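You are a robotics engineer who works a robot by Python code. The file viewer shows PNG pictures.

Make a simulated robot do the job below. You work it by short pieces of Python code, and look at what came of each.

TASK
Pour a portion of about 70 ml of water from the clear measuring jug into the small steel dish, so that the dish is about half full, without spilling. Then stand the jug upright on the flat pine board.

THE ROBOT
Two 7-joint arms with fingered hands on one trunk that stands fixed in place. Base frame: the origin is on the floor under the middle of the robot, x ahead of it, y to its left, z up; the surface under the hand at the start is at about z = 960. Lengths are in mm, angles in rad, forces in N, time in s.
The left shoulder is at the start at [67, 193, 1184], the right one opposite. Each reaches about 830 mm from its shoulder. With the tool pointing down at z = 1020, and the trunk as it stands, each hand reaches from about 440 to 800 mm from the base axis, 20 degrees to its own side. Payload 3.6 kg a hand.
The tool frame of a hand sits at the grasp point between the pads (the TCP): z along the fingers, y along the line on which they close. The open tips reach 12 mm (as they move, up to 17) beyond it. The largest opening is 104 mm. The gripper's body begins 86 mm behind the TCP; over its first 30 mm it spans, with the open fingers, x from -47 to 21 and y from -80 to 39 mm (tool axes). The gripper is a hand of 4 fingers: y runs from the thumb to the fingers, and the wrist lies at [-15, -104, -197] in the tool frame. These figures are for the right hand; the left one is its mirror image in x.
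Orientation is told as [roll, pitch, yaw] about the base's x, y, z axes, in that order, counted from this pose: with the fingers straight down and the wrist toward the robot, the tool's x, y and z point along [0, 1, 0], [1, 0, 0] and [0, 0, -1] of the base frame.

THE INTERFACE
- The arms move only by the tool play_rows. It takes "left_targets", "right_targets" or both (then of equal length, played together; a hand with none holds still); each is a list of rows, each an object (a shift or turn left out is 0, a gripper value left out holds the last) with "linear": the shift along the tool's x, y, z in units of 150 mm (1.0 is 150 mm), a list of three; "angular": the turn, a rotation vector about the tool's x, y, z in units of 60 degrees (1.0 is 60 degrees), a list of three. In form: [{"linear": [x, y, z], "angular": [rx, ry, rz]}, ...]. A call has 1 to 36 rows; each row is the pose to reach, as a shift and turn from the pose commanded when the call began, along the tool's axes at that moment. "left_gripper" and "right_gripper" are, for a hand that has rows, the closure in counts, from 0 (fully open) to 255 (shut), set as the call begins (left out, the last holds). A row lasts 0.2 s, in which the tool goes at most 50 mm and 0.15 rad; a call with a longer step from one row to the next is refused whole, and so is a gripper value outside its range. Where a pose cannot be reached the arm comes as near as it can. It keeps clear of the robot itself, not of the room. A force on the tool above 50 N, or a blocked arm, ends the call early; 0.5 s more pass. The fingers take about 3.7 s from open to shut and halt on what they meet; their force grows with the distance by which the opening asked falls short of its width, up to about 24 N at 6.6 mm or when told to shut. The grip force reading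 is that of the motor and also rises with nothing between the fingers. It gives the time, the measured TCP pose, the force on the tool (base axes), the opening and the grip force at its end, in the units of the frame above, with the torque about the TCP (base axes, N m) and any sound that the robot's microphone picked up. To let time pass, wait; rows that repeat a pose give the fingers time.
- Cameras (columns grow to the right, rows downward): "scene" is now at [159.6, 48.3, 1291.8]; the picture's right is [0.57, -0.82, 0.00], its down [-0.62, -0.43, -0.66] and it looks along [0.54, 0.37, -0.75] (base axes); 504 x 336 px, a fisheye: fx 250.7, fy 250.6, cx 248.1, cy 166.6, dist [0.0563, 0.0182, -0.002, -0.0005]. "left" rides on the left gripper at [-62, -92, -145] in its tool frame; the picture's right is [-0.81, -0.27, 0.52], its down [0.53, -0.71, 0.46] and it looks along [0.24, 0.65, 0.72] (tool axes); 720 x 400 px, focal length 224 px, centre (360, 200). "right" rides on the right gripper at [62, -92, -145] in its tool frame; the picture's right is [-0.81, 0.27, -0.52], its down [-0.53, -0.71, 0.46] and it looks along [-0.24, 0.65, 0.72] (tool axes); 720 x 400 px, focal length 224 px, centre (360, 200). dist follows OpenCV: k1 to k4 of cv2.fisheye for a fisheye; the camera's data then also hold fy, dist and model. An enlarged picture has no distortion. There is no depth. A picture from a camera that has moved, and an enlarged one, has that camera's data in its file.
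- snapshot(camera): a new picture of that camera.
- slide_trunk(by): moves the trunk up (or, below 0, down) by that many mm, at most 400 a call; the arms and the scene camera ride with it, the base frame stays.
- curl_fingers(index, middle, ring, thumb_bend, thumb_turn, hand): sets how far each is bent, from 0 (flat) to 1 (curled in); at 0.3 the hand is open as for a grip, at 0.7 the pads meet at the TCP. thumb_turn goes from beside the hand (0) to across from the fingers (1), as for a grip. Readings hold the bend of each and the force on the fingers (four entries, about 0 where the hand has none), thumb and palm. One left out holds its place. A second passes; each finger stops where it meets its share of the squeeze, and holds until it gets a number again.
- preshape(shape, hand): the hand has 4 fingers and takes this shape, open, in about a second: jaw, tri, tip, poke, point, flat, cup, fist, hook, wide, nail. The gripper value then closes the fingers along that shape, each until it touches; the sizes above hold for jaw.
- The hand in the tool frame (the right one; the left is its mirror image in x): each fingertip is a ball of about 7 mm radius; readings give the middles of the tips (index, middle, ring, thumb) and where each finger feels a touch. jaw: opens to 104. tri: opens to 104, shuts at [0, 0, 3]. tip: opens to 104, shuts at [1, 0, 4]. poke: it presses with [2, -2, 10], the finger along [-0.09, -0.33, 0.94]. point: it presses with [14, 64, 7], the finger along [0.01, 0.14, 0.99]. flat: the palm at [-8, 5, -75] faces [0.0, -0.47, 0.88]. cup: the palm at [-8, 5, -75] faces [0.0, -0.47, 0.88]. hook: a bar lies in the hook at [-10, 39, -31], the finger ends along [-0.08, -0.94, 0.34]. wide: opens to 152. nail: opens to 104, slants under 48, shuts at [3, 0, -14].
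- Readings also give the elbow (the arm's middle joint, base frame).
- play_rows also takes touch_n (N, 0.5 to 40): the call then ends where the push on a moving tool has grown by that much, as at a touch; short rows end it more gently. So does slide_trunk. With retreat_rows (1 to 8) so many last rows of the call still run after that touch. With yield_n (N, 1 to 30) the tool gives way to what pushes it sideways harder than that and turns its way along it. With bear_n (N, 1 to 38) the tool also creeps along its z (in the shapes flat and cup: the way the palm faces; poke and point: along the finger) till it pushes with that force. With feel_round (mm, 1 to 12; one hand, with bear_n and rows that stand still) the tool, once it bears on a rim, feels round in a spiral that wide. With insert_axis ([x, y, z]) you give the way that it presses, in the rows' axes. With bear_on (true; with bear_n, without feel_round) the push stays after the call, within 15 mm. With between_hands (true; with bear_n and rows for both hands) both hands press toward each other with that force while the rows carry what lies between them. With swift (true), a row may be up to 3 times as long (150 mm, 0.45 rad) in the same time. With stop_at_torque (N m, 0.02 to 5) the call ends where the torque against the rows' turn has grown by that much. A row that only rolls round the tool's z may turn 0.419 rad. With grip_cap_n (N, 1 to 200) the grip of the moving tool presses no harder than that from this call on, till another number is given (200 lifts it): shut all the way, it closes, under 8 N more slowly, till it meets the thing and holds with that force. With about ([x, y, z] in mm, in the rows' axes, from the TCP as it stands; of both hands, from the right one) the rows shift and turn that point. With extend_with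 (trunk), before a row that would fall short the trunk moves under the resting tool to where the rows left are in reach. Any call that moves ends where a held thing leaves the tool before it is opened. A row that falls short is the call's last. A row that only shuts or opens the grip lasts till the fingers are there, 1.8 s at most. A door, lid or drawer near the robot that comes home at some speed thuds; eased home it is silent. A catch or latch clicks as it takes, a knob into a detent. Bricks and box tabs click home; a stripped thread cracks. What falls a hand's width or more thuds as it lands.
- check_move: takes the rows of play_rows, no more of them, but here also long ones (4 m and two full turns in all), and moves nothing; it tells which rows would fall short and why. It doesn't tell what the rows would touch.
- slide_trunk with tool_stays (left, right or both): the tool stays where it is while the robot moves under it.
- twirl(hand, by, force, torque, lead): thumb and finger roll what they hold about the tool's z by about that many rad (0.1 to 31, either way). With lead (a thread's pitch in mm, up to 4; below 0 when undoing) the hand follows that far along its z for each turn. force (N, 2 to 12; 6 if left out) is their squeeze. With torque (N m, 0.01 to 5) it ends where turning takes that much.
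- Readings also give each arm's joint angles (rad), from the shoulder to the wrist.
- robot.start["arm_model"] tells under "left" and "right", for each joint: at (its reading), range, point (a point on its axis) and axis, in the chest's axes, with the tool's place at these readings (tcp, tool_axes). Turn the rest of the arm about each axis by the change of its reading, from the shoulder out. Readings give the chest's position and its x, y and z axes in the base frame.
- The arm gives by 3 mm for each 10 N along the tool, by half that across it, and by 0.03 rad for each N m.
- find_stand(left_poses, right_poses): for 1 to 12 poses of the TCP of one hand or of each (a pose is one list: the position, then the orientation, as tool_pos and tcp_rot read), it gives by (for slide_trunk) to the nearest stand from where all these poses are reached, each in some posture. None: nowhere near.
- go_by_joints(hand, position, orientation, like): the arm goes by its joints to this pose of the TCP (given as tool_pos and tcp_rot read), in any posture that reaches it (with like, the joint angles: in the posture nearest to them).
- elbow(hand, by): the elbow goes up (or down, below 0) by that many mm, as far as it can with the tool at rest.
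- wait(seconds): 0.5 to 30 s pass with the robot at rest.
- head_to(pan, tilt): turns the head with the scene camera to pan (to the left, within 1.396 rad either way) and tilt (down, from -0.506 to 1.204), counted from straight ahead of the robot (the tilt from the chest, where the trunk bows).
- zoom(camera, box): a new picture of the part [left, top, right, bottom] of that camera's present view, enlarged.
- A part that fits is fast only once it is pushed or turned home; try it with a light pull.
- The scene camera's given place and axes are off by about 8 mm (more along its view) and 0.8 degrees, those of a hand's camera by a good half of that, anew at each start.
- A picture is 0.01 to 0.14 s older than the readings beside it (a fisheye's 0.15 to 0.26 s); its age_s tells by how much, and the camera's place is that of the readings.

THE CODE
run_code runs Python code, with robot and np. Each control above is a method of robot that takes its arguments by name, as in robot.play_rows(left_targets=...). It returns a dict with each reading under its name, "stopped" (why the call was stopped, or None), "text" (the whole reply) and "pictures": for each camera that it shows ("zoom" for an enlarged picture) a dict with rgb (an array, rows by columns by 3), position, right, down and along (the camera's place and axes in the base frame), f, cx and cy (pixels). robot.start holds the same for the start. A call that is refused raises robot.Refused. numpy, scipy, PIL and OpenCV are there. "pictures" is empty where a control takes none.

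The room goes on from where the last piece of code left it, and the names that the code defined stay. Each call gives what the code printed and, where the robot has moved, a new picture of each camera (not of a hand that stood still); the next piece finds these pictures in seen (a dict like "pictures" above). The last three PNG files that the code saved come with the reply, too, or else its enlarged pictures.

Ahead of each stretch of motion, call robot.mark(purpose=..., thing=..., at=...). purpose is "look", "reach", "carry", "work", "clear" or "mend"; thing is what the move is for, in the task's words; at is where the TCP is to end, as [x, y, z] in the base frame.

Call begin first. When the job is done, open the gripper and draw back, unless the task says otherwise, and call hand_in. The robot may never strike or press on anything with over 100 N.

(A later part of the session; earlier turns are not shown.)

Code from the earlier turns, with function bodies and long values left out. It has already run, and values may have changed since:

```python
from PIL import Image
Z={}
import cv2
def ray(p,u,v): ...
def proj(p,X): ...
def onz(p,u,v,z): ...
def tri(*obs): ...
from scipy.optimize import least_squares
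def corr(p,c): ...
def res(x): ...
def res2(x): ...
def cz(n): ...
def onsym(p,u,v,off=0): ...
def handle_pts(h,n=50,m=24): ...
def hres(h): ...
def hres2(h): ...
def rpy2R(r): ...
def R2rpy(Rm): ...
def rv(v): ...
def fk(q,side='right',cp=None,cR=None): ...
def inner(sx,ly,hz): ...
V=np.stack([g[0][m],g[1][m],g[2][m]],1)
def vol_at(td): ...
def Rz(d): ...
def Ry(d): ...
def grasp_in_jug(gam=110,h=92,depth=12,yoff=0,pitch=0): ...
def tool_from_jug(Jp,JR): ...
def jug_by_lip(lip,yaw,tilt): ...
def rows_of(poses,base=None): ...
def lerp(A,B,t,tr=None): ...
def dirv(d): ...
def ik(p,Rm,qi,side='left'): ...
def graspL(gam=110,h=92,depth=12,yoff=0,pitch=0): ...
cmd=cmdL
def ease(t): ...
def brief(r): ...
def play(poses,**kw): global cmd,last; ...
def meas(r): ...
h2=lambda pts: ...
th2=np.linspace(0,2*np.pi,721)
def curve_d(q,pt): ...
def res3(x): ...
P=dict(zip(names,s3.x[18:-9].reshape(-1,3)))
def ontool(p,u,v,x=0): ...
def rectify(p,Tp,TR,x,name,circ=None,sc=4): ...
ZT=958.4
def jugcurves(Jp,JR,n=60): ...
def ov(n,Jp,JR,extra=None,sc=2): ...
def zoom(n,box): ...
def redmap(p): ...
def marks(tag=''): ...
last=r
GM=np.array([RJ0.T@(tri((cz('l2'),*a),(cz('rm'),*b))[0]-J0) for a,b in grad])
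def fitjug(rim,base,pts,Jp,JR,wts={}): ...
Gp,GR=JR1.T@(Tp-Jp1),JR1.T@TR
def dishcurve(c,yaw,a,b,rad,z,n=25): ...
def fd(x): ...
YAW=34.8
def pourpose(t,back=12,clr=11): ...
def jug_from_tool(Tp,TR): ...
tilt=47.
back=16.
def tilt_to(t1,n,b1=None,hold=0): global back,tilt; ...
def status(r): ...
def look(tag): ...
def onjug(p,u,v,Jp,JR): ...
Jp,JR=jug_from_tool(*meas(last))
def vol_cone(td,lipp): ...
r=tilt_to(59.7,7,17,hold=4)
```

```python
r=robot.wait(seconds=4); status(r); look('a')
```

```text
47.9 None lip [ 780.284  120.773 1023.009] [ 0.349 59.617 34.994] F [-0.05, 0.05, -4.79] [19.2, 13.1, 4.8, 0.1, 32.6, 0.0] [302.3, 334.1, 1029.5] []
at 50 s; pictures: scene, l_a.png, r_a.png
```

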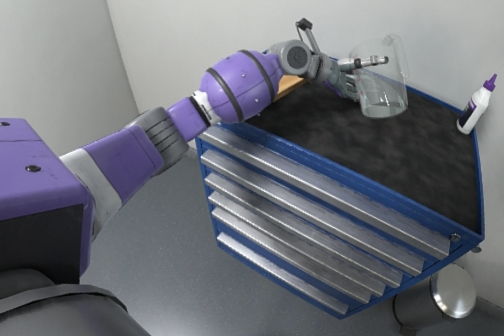

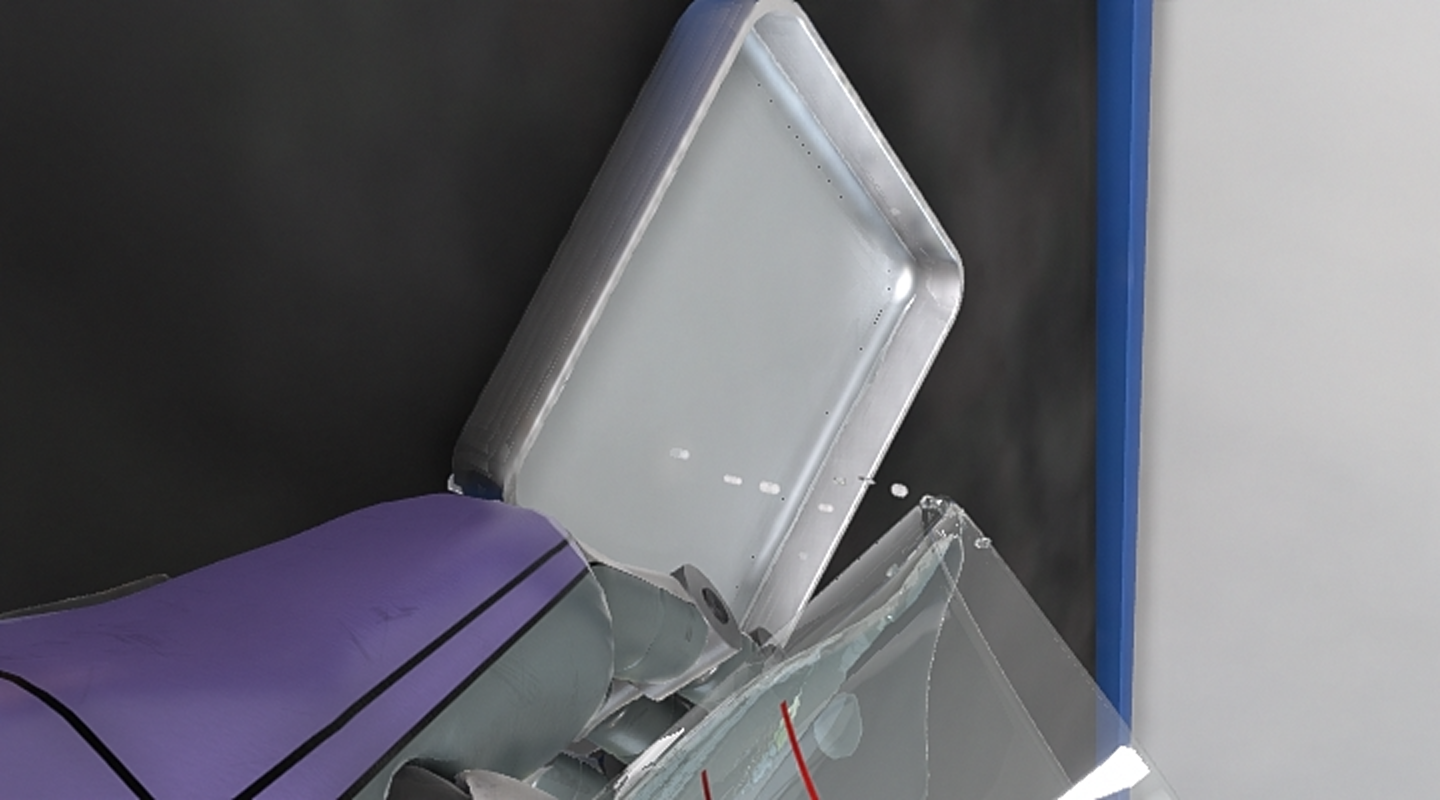

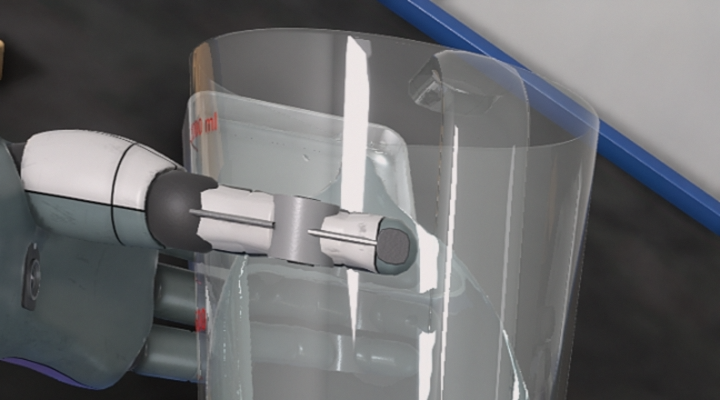

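```python
Z['l10']=Z['l9']
def wallview(n,Dp,name,inset=1.8):
    # unrolled picture of the two far inner walls: columns along the wall, rows = height
    p=cz(n); out=[]; sc=10
    zz=np.arange(3,-24,-1/sc)
    for a,b in (([-40,-(Dp[4]-inset)],[40,-(Dp[4]-inset)]),([Dp[3]-inset,-30],[Dp[3]-inset,30])):
        ln=np.linspace(a,b,int(np.linalg.norm(np.subtract(a,b))*sc))
        X=np.zeros((len(zz),len(ln),3)); X[...,:2]=ln[None]; X[...,2]=zz[:,None]
        q=proj(p,X.reshape(-1,3)@Rz(Dp[2]).T+[Dp[0],Dp[1],Dp[6]]).reshape(len(zz),len(ln),2).astype(np.float32)
        out.append(cv2.remap(p['rgb'],q[...,0],q[...,1],cv2.INTER_CUBIC))
    im=np.hstack(out); f=im.astype(float); tint=np.clip(128+14*cv2.GaussianBlur(f[...,1]-f[...,0],(0,0),2),0,255).astype(np.uint8)
    im=np.vstack([im,np.dstack([tint]*3)])
    for o in (0,len(zz)):
        for z in range(0,-24,-2):
            y=o+int((3-z)*sc)
            for x in (0,400,800,1340): cv2.line(im,(x,y),(x+12,y),(255,0,0),1); cv2.putText(im,str(z),(x+14,y+4),0,0.4,(255,0,0))
    Image.fromarray(im).save(name)
def fitdish(n,outer,mid):
    def f(x):
        r=[]
        for pp,o in ((outer,0),(mid,0.8)):
            q=proj(cz(n),dishcurve(x[:2],x[2],50-o,40-o,9.5-o,x[3])); r+=[curve_d(q,pt) for pt in h2(pp)]
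        return np.array(r+[(x[3]-976)/5])
    s=least_squares(f,[790,128,34.8,976],loss='soft_l1'); print(s.x,np.round(s.fun,1)); return np.r_[s.x[:3],50,40,9.5,s.x[3]]
Dp=fitdish('l10',[(820,38),(880,128),(940,219),(964,278),(950,332),(900,430),(850,526)],[(720,75),(650,211),(560,386),(520,466),(506,497)])
wallview('l10',Dp,'wall.png')
zoom('s9',[335,70,425,135]); Image.fromarray(cv2.resize(Z['s9']['rgb'],None,fx=2,fy=2,interpolation=cv2.INTER_CUBIC)).save('s_a.png')
zoom('l11',[190,110,400,380]); Image.fromarray(cv2.resize(Z['l11']['rgb'],None,fx=2,fy=2,interpolation=cv2.INTER_CUBIC)).save('l_b.png')
```

```text
[787.833 132.747  35.408 976.036] [-0.   0.3  0.4 -1.4 -0.   0.2 -0.1 -0.2 -0.1  0.  -0.4  0.5  0. ]
at 55 s; pictures: wall.png, s_a.png, l_b.png
```

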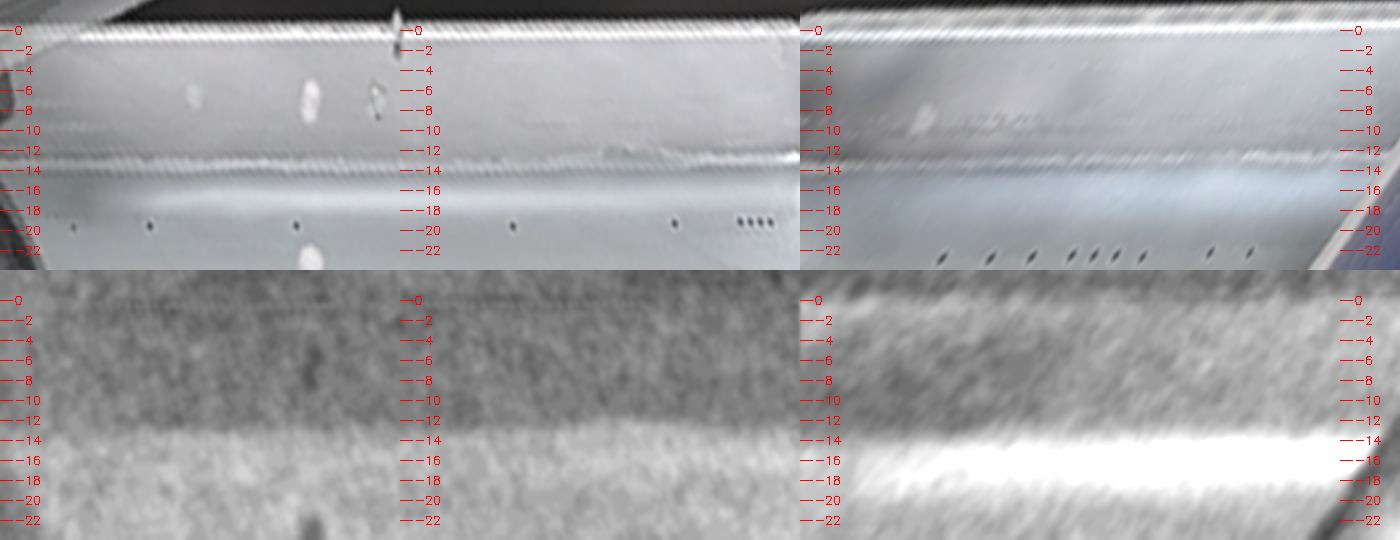

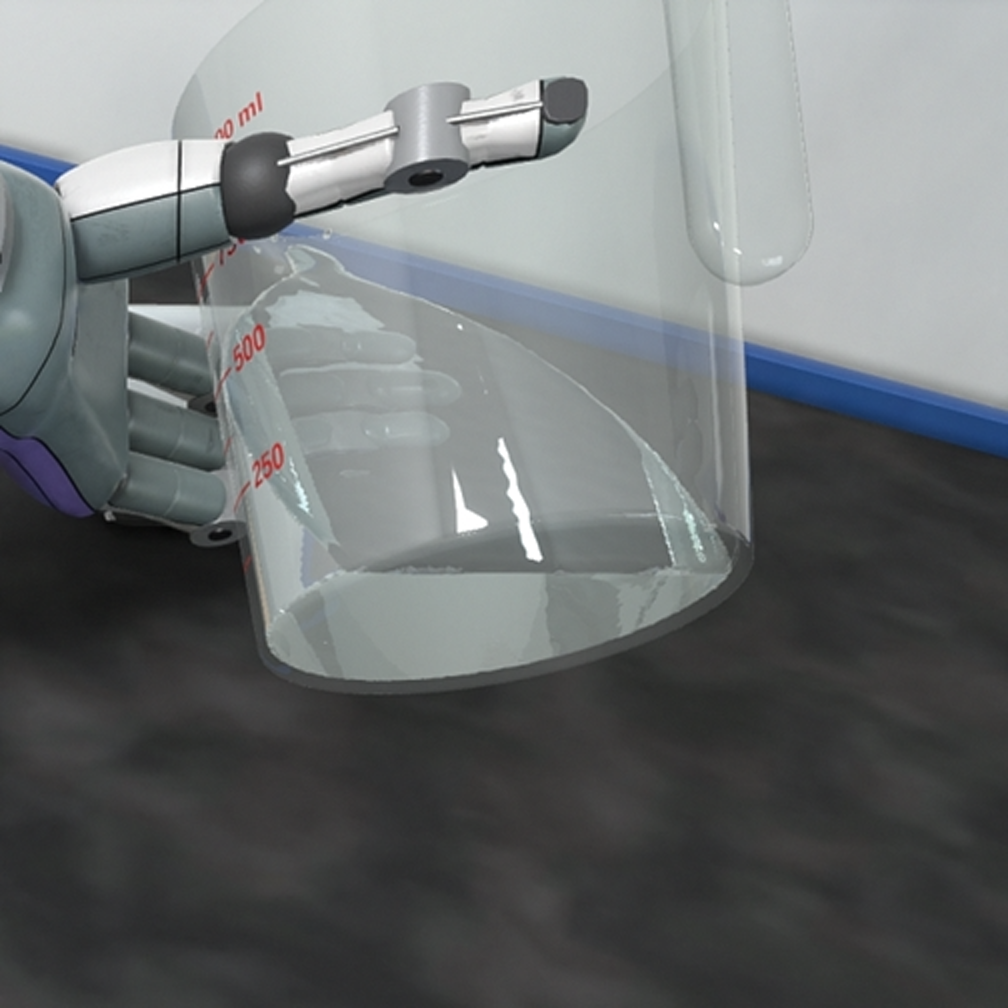

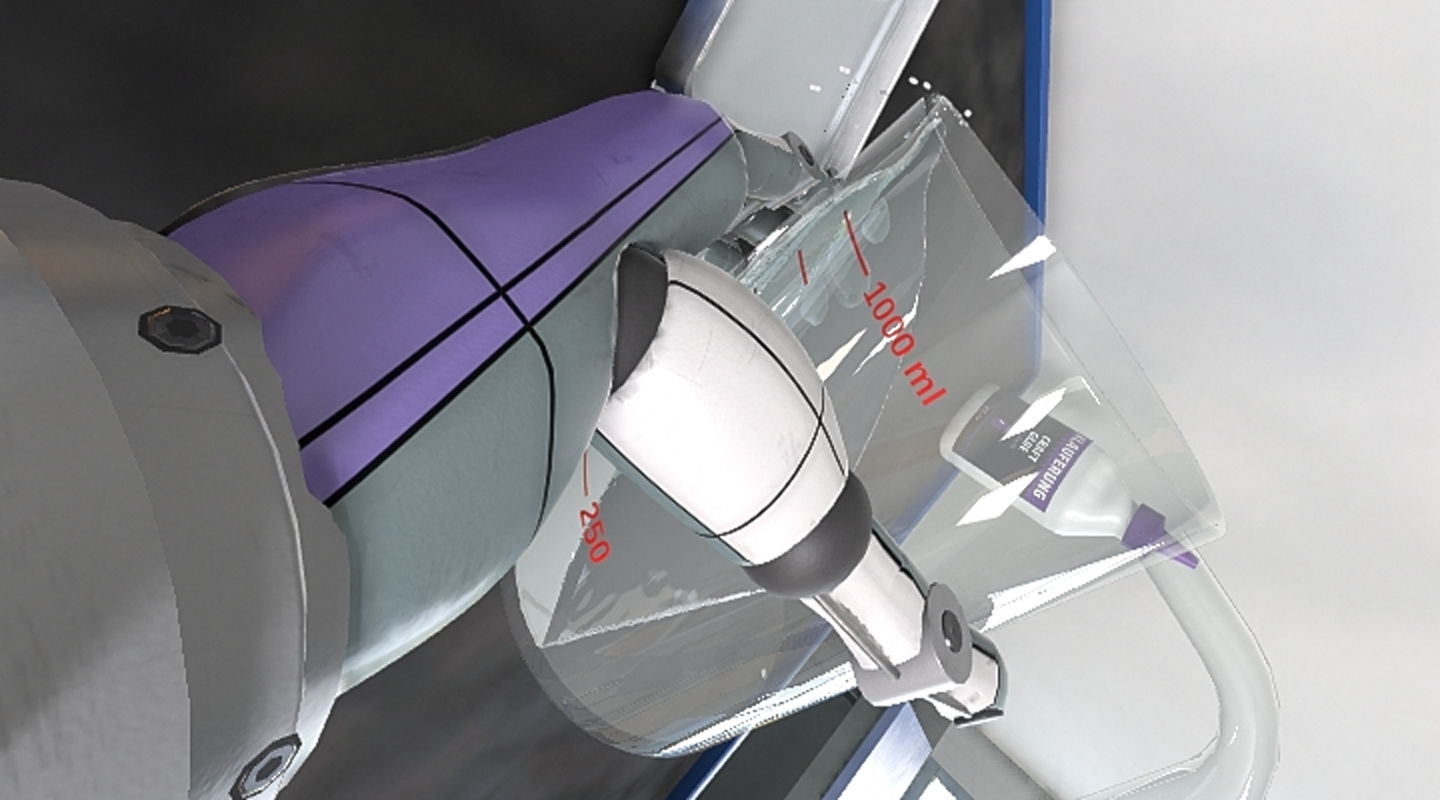

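```python
from scipy.ndimage import gaussian_filter1d as g1
def level(n,Dp=Dp):
    p=cz(n); zz=np.arange(6,-20,-0.1); xs=np.arange(-25,36,0.5)
    X=np.zeros((len(zz),len(xs),3)); X[...,0]=xs; X[...,1]=-38.2; X[...,2]=zz[:,None]
    q=proj(p,X.reshape(-1,3)@Rz(Dp[2]).T+[Dp[0],Dp[1],Dp[6]]).reshape(len(zz),len(xs),2).astype(np.float32)
    im=cv2.remap(p['rgb'].astype(np.float32),q[...,0],q[...,1],cv2.INTER_LINEAR)
    b=np.median(im.mean(2),1); ze=zz[np.argmax(b>130)]
    t=g1((im[...,1]-im[...,0]).mean(1),6,order=1); ok=(zz<ze-4)&(zz>ze-15.3)
    return zz[np.argmax(np.where(ok,t,-9))]-(ze-1.0),ze
l0=level('l10'); print(l0)
assert abs(l0[0]+13.2)<0.8
def tilt_to(t1,n,clr0,clr1,b1=None,hold=0):
    global tilt,back
    b1=back if b1 is None else b1
    poses=[pourpose(tilt+(t1-tilt)*ease(s_),back+(b1-back)*ease(s_),clr0+(clr1-clr0)*ease(s_)) for s_ in np.linspace(0,1,n+1)[1:]]
    robot.mark(purpose='work',thing='pour water from the jug into the small steel dish',at=list(map(float,poses[-1][0])))
    r=play(poses+[poses[-1]]*hold); tilt,back=t1,b1; return r
r=tilt_to(61.4,5,11,14); status(r)
hist=[]; done=False
for i in range(16):
    zr_=robot.zoom(camera='left',box=[215,45,435,200]); Z['lw']=zr_['pictures']['zoom']
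    lv,ze=level('lw'); hist.append(lv); print(zr_.get('time'),round(lv,1),round(ze,1))
    if len(hist)>1 and min(hist[-2:])>-9.9 and np.mean(hist[-2:])>-9.5: done=True; break
if done:
    r=tilt_to(53,6,14,12,b1=13,hold=3); status(r)
    zoom('lw',[215,45,435,200]); print(level('lw'))
wallview('lw',Dp,'wall.png'); Image.fromarray(cv2.resize(Z['lw']['rgb'],None,fx=2,fy=2,interpolation=cv2.INTER_CUBIC)).save('l_a.png')
```

```text
(np.float64(-12.599999999999953), np.float64(0.7000000000000188))
57.0 None lip [ 779.508  120.303 1023.077] [-0.14  61.411 34.483] F None [19.2, 13.2, 4.8, 0.1, 32.6, 0.0] [302.6, 333.3, 1031.8] []
None -10.7 2.2
None -11.0 2.2
None -10.6 2.2
None -10.5 2.2
None -9.8 2.2
None -9.1 2.1
62.1 None lip [ 783.544  124.116 1039.169] [ 0.269 53.024 34.819] F [-0.11, 0.24, -4.24] [19.1, 13.0, 4.8, 0.1, 32.8, 0.0] [300.3, 334.7, 1026.4] []
(np.float64(-7.2999999999999705), np.float64(2.5000000000000124))
at 62 s; pictures: scene, left, wall.png, l_a.png
```

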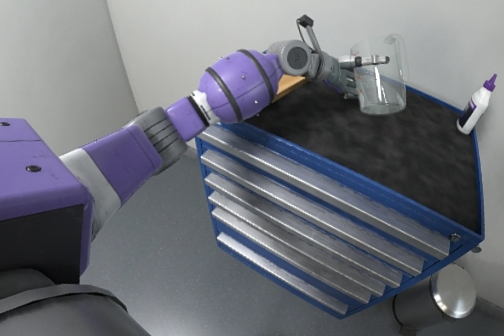

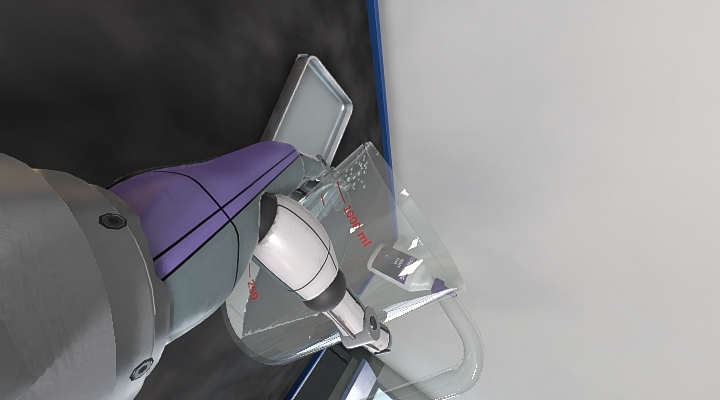

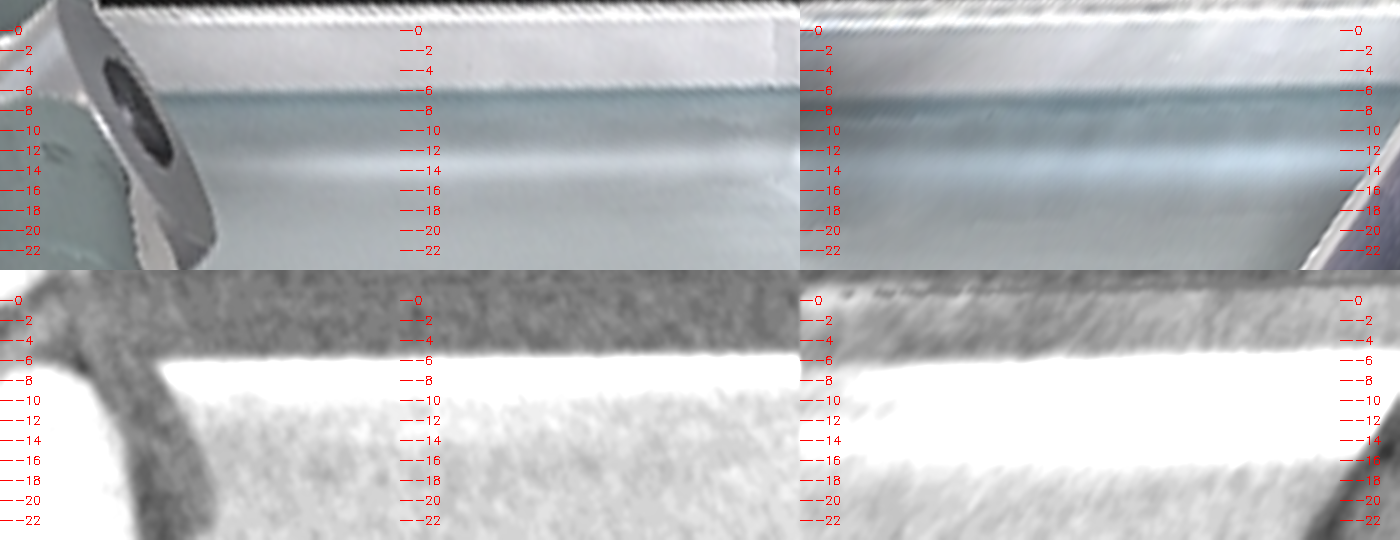

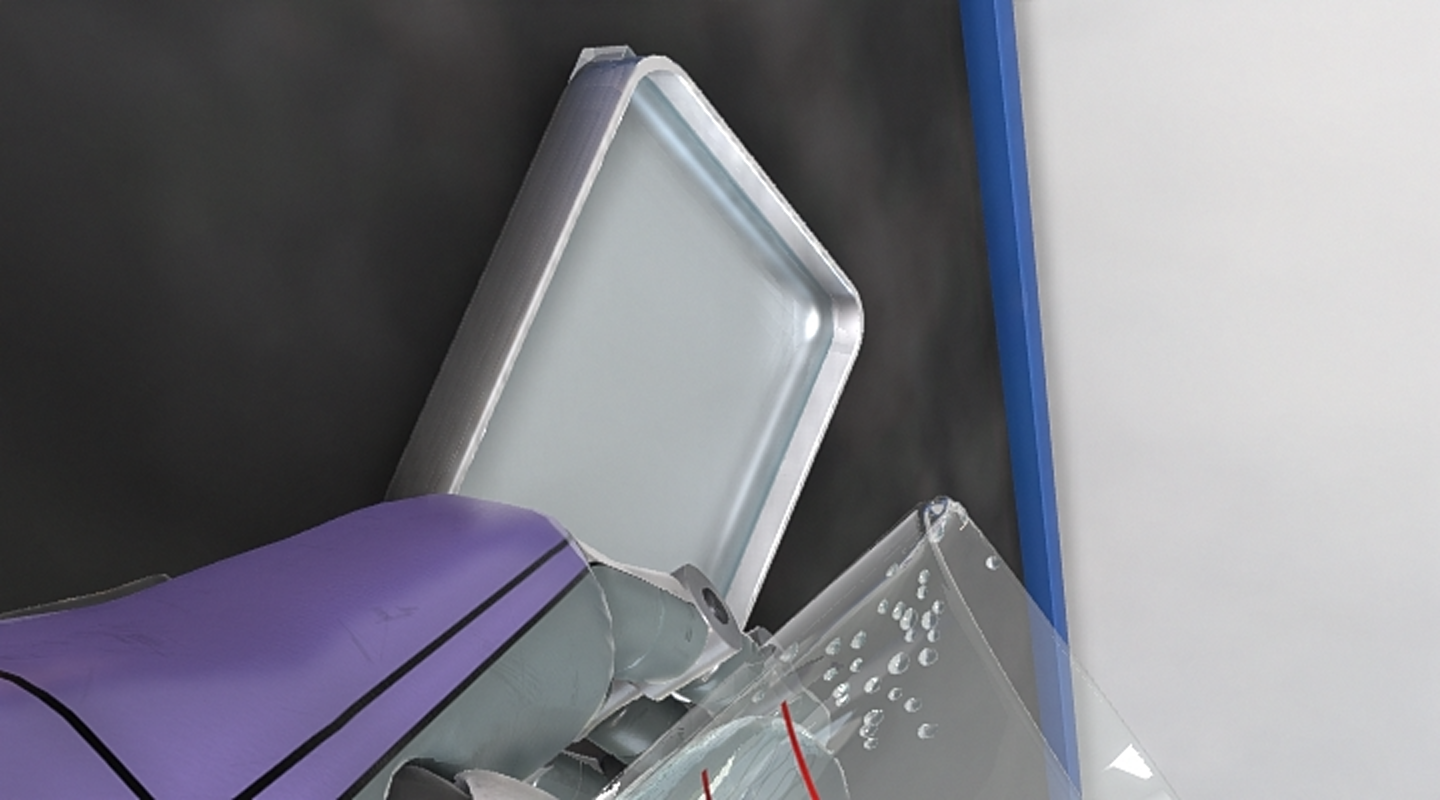

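```python
r=robot.wait(seconds=8); status(r); print(r['right_mean force'])
zoom('l12',[255,48,375,160]); Image.fromarray(cv2.resize(Z['l12']['rgb'],None,fx=2,fy=2,interpolation=cv2.INTER_CUBIC)).save('l_a.png')
zoom('l13',[275,45,345,90]); Image.fromarray(cv2.resize(Z['l13']['rgb'],None,fx=2,fy=2,interpolation=cv2.INTER_CUBIC)).save('l_b.png')
print(level('l12'))
D2=fitdish('ld2',[(300,59),(500,79),(690,99),(790,152),(1000,332),(1220,523),(1255,572),(173,68),(200,52)],[(250,143),(450,295),(700,486),(900,642),(1100,638),(1200,602)])
wallview('ld2',D2,'wall.png')
def onwall(p,u,v,Dp,axis,val):
    o,d=ray(p,u,v); Rm=Rz(Dp[2]); o=Rm.T@(o-[Dp[0],Dp[1],Dp[6]]); d=Rm.T@d; return o+d*(val-o[axis])/d[axis]
print([onwall(cz('ld2'),*q,D2,0,-50) for q in h2([(1100,680),(1200,639),(1000,722)])])
print([onwall(cz('ld2'),*q,D2,1,40) for q in h2([(200,247),(830,712)])])
```

```text
70.4 None lip [ 783.544  124.016 1039.269] [ 0.269 53.024 34.819] F [-0.02, 0.13, -4.42] [19.2, 13.1, 4.8, 0.1, 32.8, 0.1] [300.3, 334.7, 1026.4] []
[-0.04, -0.03, -0.01]
(np.float64(-7.2999999999999705), np.float64(2.600000000000012))
[790.58  131.076  34.644 976.855] [ 1.   0.4 -0.4 -1.1 -0.2 -0.2 -2.  -0.1  0.2  0.4 -0.4 -1.1 -0.3  0.7  1.4  0.2]
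[array([-50.   ,   1.288, -12.737]), array([-50.   , -26.495, -12.947]), array([-50.   ,  24.056, -12.888])]
[array([ 37.501,  40.   , -16.179]), array([-38.817,  40.   , -15.977])]
at 70 s; pictures: scene, l_a.png, l_b.png, wall.png
```

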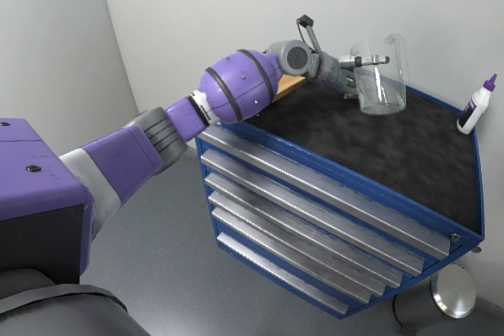

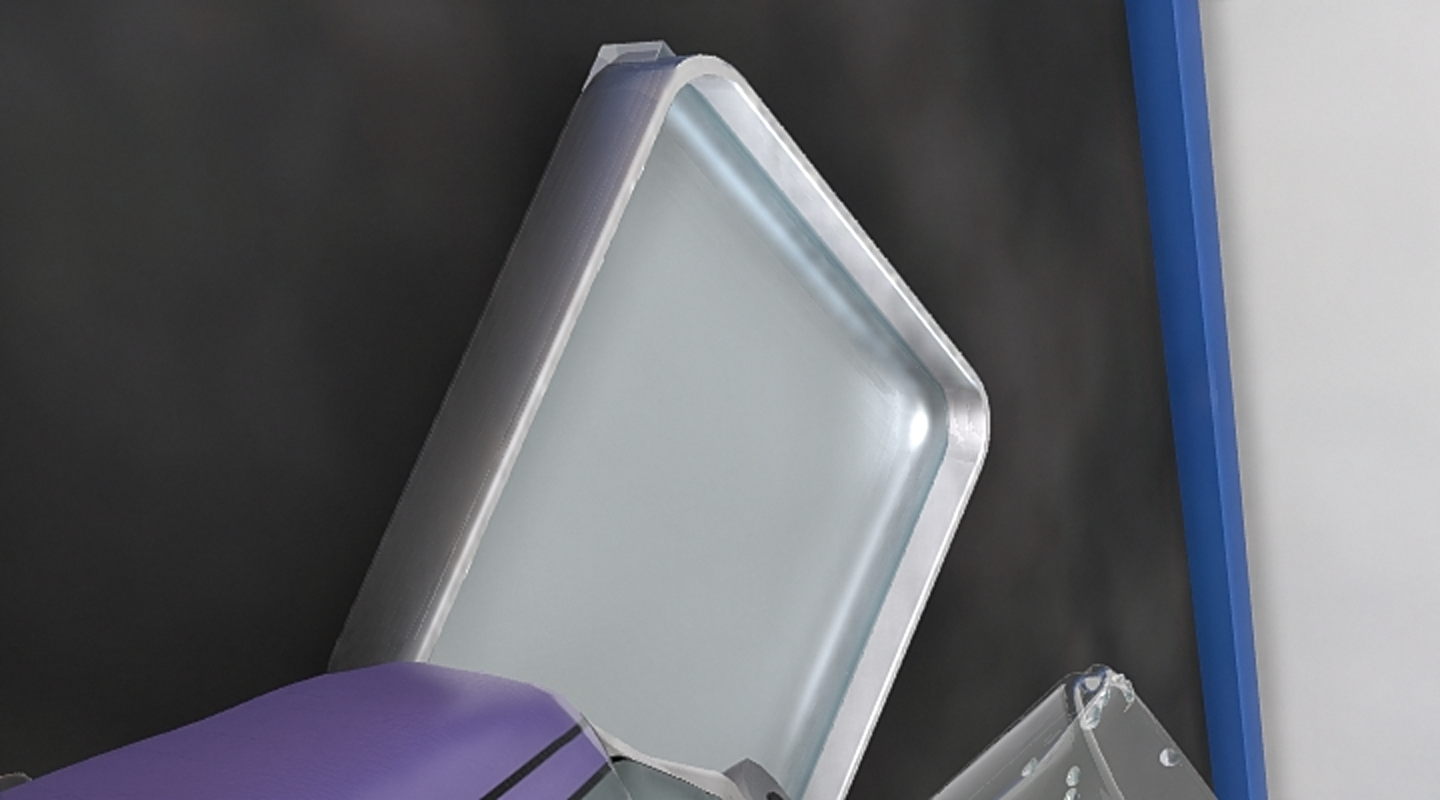

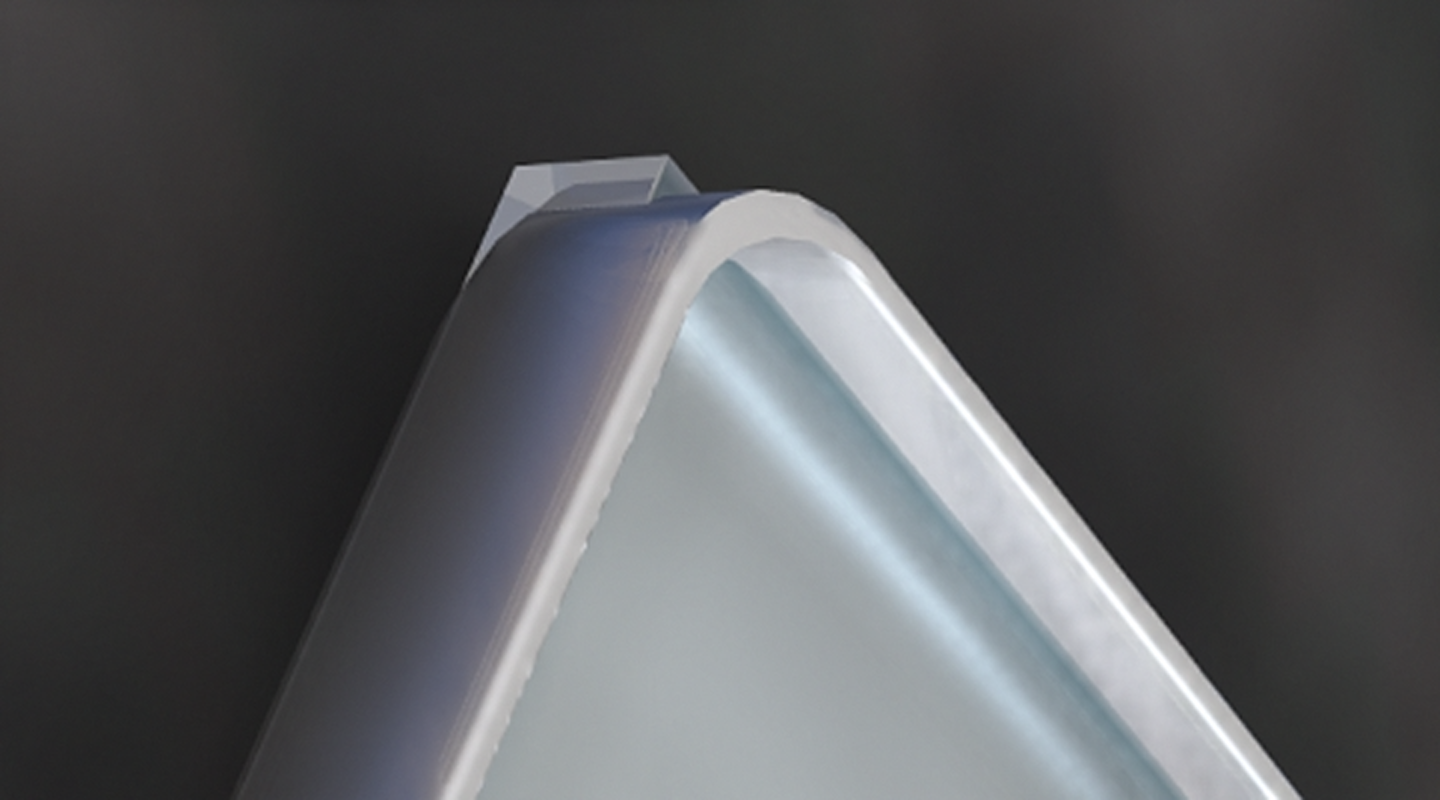

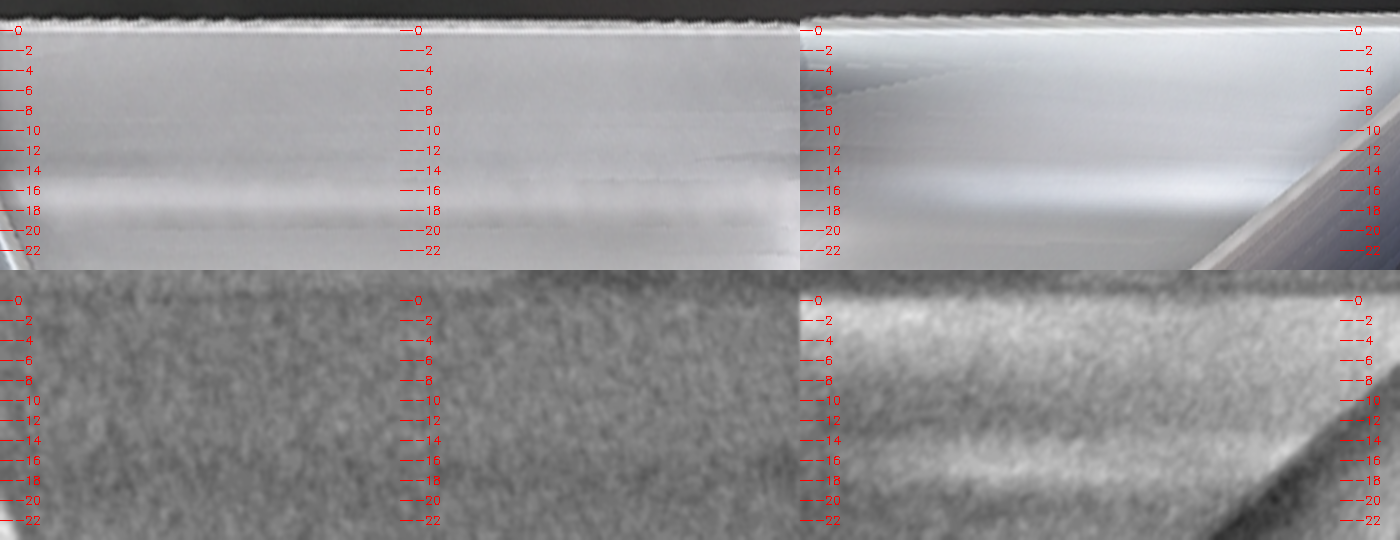

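```python
A=tuple(cmd); YB=42
BC=np.mean([P[k] for k in ('bFL','bFR','bNR','bNL')],0)+[-2,1,0]; print(BC)
B=tool_from_jug(BC+[0,0,12],Rz(YB))
poses=[]
for t in np.linspace(0,1,27)[1:]:
    a=ease(t)**1.15; b=ease(min(1,t/0.7))
    JR=Rz(YAW+(YB-YAW)*a)@Ry(53*(1-b))
    poses.append((A[0]+(B[0]-A[0])*a+np.array([-22,0,0])*np.sin(np.pi*a)+[0,0,22*np.sin(np.pi*t**0.8)**2],JR@GR))
out=[]
for p in poses:
    X=np.vstack(jugcurves(*jug_from_tool(*p))+[np.array([[36,60,-40],[36,66,0],[19,74,-45],[47,30,-70]])@p[1].T+p[0]])
    d=(X-[789,132,0])@Rz(35); cd=np.sqrt(np.maximum(abs(d[:,0])-50,0)**2+np.maximum(abs(d[:,1])-40,0)**2+np.maximum(d[:,2]-977,0)**2).min()
    d=(X-BC*[1,1,0])@Rz(-10.5); cb=np.sqrt(np.maximum(abs(d[:,0])-121,0)**2+np.maximum(abs(d[:,1])-50,0)**2+np.maximum(d[:,2]-976,0)**2).min()
    out.append((round(X[:,2].min()-ZT),round(cd),round(cb)))
print(out)
ck=robot.check_move(left_targets=rows_of(poses,cmd))['text']; print(ck)
if 'every row' in ck and np.min(out)>=8:
    robot.mark(purpose='carry',thing='clear measuring jug, onto the flat pine board',at=list(map(float,B[0]-[0,0,12])))
    r=play(poses); Jp,JR=status(r); print(Jp); marks()
    zoom('ra',[30,50,240,185]);zoom('la',[130,120,500,400]);zoom('sa',[210,5,330,125])
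    for n in ('ra','la','sa'): ov(n,Jp,JR,np.vstack([GM@JR.T+Jp]+[P[k] for k in ('bFL','bFR','bNR','bNL')]))
```

```text
[669.344 314.64  976.054]
[(13, 16, 131), (15, 19, 132), (17, 22, 129), (18, 28, 124), (20, 34, 118), (22, 37, 110), (24, 43, 103), (26, 41, 96), (28, 32, 90), (30, 26, 81), (32, 24, 74), (35, 28, 62), (37, 34, 45), (38, 42, 31), (40, 52, 23), (40, 63, 23), (40, 74, 22), (39, 84, 21), (37, 94, 20), (36, 102, 18), (34, 110, 17), (33, 116, 15), (32, 121, 14), (31, 125, 14), (31, 127, 13), (31, 128, 13)]
every row is in reach
left fingertips at the last pose, as now bent (base frame): [[727.0, 345.0, 1087.0], [724.0, 337.0, 1069.0], [723.0, 343.0, 1053.0], [611.0, 285.0, 1077.0]]
75.9 None lip [ 722.747  361.733 1131.299] [-0.056 -0.008 42.091] F None [19.1, 13.5, 4.2, 0.0, 35.2, 0.1] [203.1, 424.8, 1023.5] []
[670.169 314.05  987.789]
marks  [(np.float64(404.9), np.float64(93.7), 15887), (np.float64(365.8), np.float64(112.2), 6654), (np.float64(441.0), np.float64(169.4), 87960), (np.float64(226.9), np.float64(303.6), 45864), (np.float64(126.1), np.float64(380.2), 108539)]
at 76 s; pictures: scene, left, ov_ra.png, ov_la.png, ov_sa.png
```

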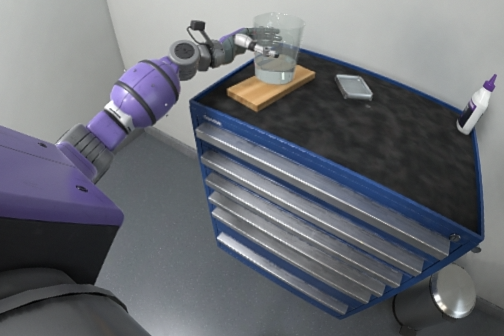

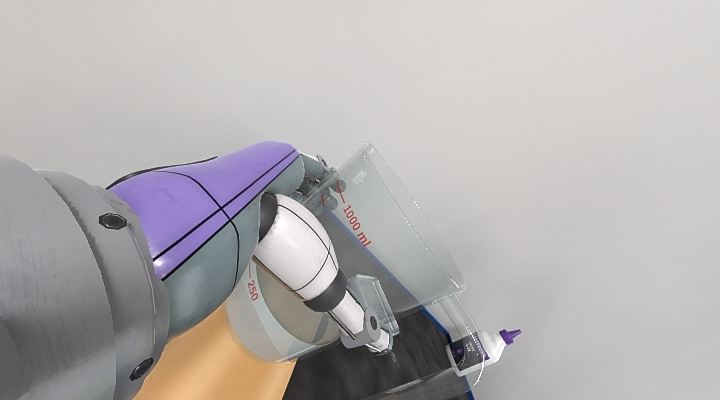

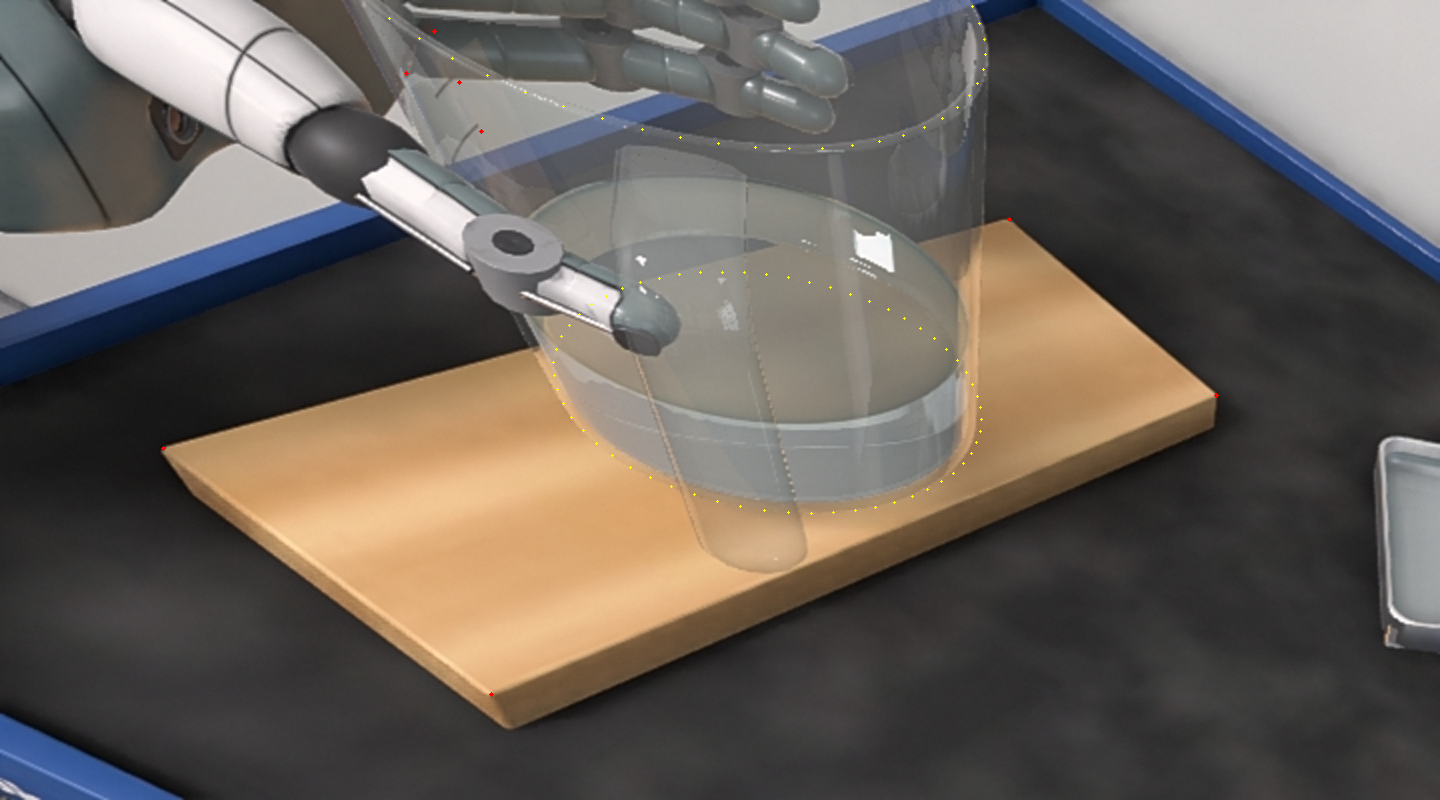

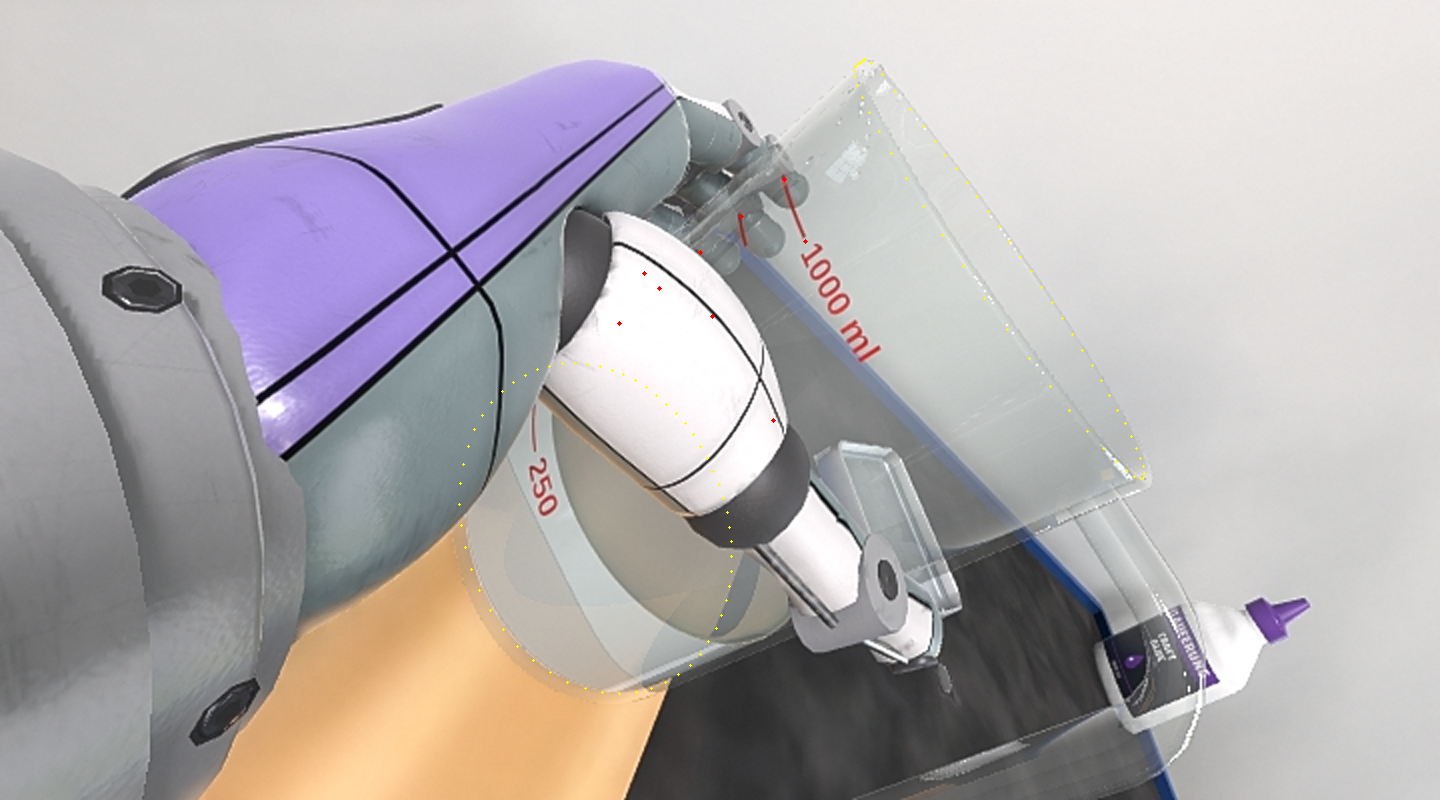

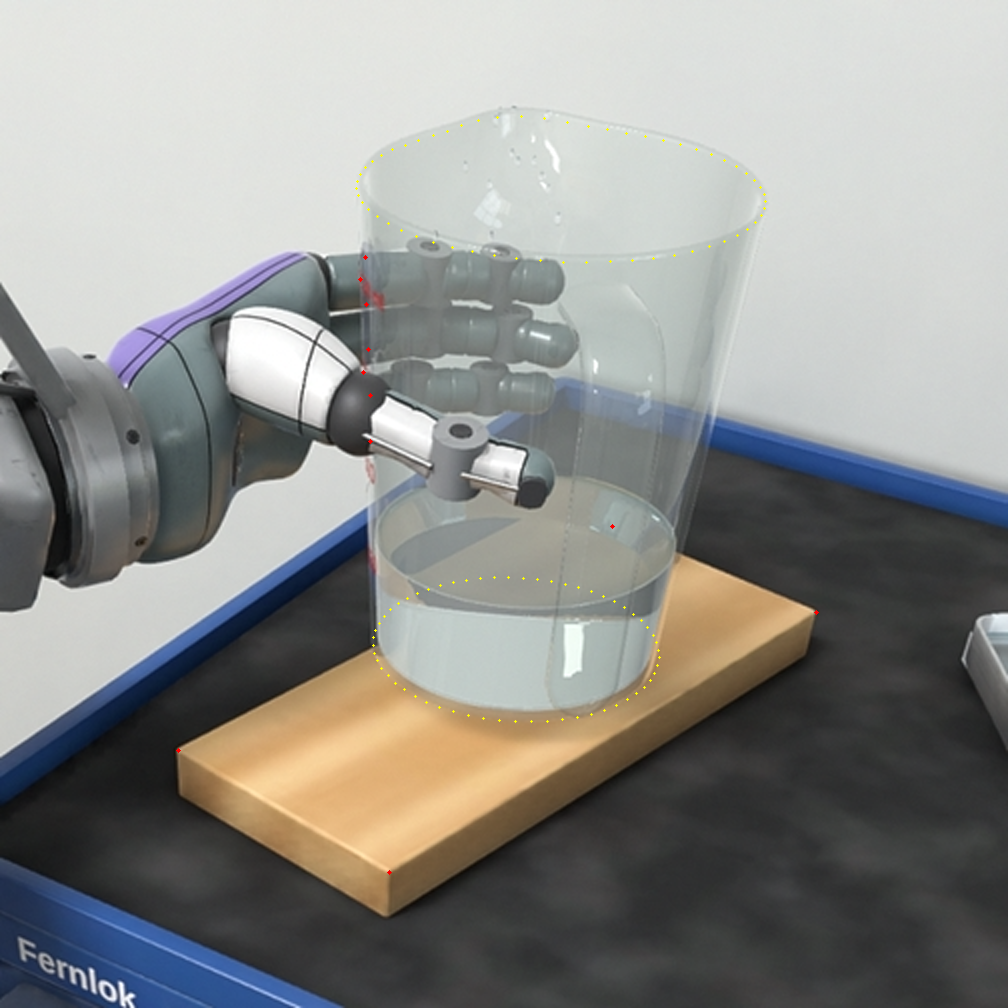

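```python
def fitlevel(obs_,Jp,JR):
    def f(x):
        X=np.stack([x[0]+x[3]*np.cos(th2),x[1]+x[3]*np.sin(th2),0*th2+x[2]],1)+Jp; r=[]
        for n,pp in obs_.items():
            q=proj(cz(n),X); r+=[curve_d(q,pt) for pt in h2(pp)]
        return np.array(r+[x[0],x[1]])
    s=least_squares(f,[0,0,40,51.5],loss='soft_l1'); print('level',s.x,np.round(s.fun,1)); return s.x
lv=fitlevel({'ra':[(690,176),(580,188),(850,210),(940,277),(966,340),(920,402),(790,424),(620,385)],'la':[(552,430),(570,510),(630,595),(725,643)],'sa':[(379,545),(430,589),(540,608),(640,590),(676,548),(600,484)]},Jp,JR)
hs=[GM[4,2]-15.2-15.4,GM[4,2]-15.2,GM[4,2]]; print(np.interp([48.3,lv[2]],hs,[250,375,500]))
A=tuple(cmd); B=(A[0]+[0,-0.5,-17],A[1])
robot.mark(purpose='carry',thing='clear measuring jug, onto the flat pine board',at=list(map(float,A[0]-[0,0,13])))
r=play([lerp(A,B,d/17) for d in (2,5,8,10,11.5,12.5,13.5,14.5,15.5,16.3,17)],touch_n=3.5); brief(r); print(jug_from_tool(*meas(r))[0]); marks()
```

```text
level [-2.     0.435 40.144 51.256] [-1.2 -0.8  0.4 -1.1 -0.1  0.3 -2.  -2.8  1.7  3.   1.7  0.9 -3.  -2.6 -2.7 -0.9  1.7  1.6 -2.   0.4]
[351.707 285.506]
stopped stopped in row 9 (left hand): the force on the tool changed by as much as was asked; the commanded pose now lies on the row's line, as far along as the tool got
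time 78.1
left_tool_pos [670.5, 314.8, 1067.9]
left_tcp_rot [-1.52, -0.028, 0.48]
left_force [0.2, -0.6, -2.0]
left_torque [-0.02, -0.01, 0.0]
left_finger_gap 113.2
left_grip_force 24.3
left_bend [0.28, 0.31, 0.31, 0.2, 0.96]
left_finger forces [19.2, 13.4, 4.2, 0.1, 35.2, 0.0]
left_fingertips [[-5.9, 64.7, -2.4], [10.8, 57.6, 4.7], [28.3, 58.4, 1.0], [-1.5, -67.1, -2.3]]
left_joint angles [1.016, 0.846, -0.262, 1.358, 1.984, -0.494, 0.454]
left_elbow [199.4, 419.0, 1020.0]
chest position [48.9, -1.1, 1192.7]
+ left_touch [[-8.6, 57.7, -17.9], [10.6, 54.9, 1.4], [26.5, 54.2, -2.2], [-3.5, -52.6, -31.0]]
+ left joints allow a turn about the tool's z of [1.047, -1.745]
+ stopped in row 9 (left hand) the force on the tool changed by as much as was asked; the commanded pose now lies on the row's line, as far along as the tool got
[669.64  316.291 976.794]
marks  [(np.float64(405.4), np.float64(92.1), 14993), (np.float64(366.5), np.float64(111.4), 6468), (np.float64(432.7), np.float64(150.4), 51522), (np.float64(458.7), np.float64(196.3), 30512), (np.float64(230.2), np.float64(303.9), 44406), (np.float64(128.6), np.float64(379.0), 109659)]
at 78 s; pictures: scene, left, 105_zoom.png
```

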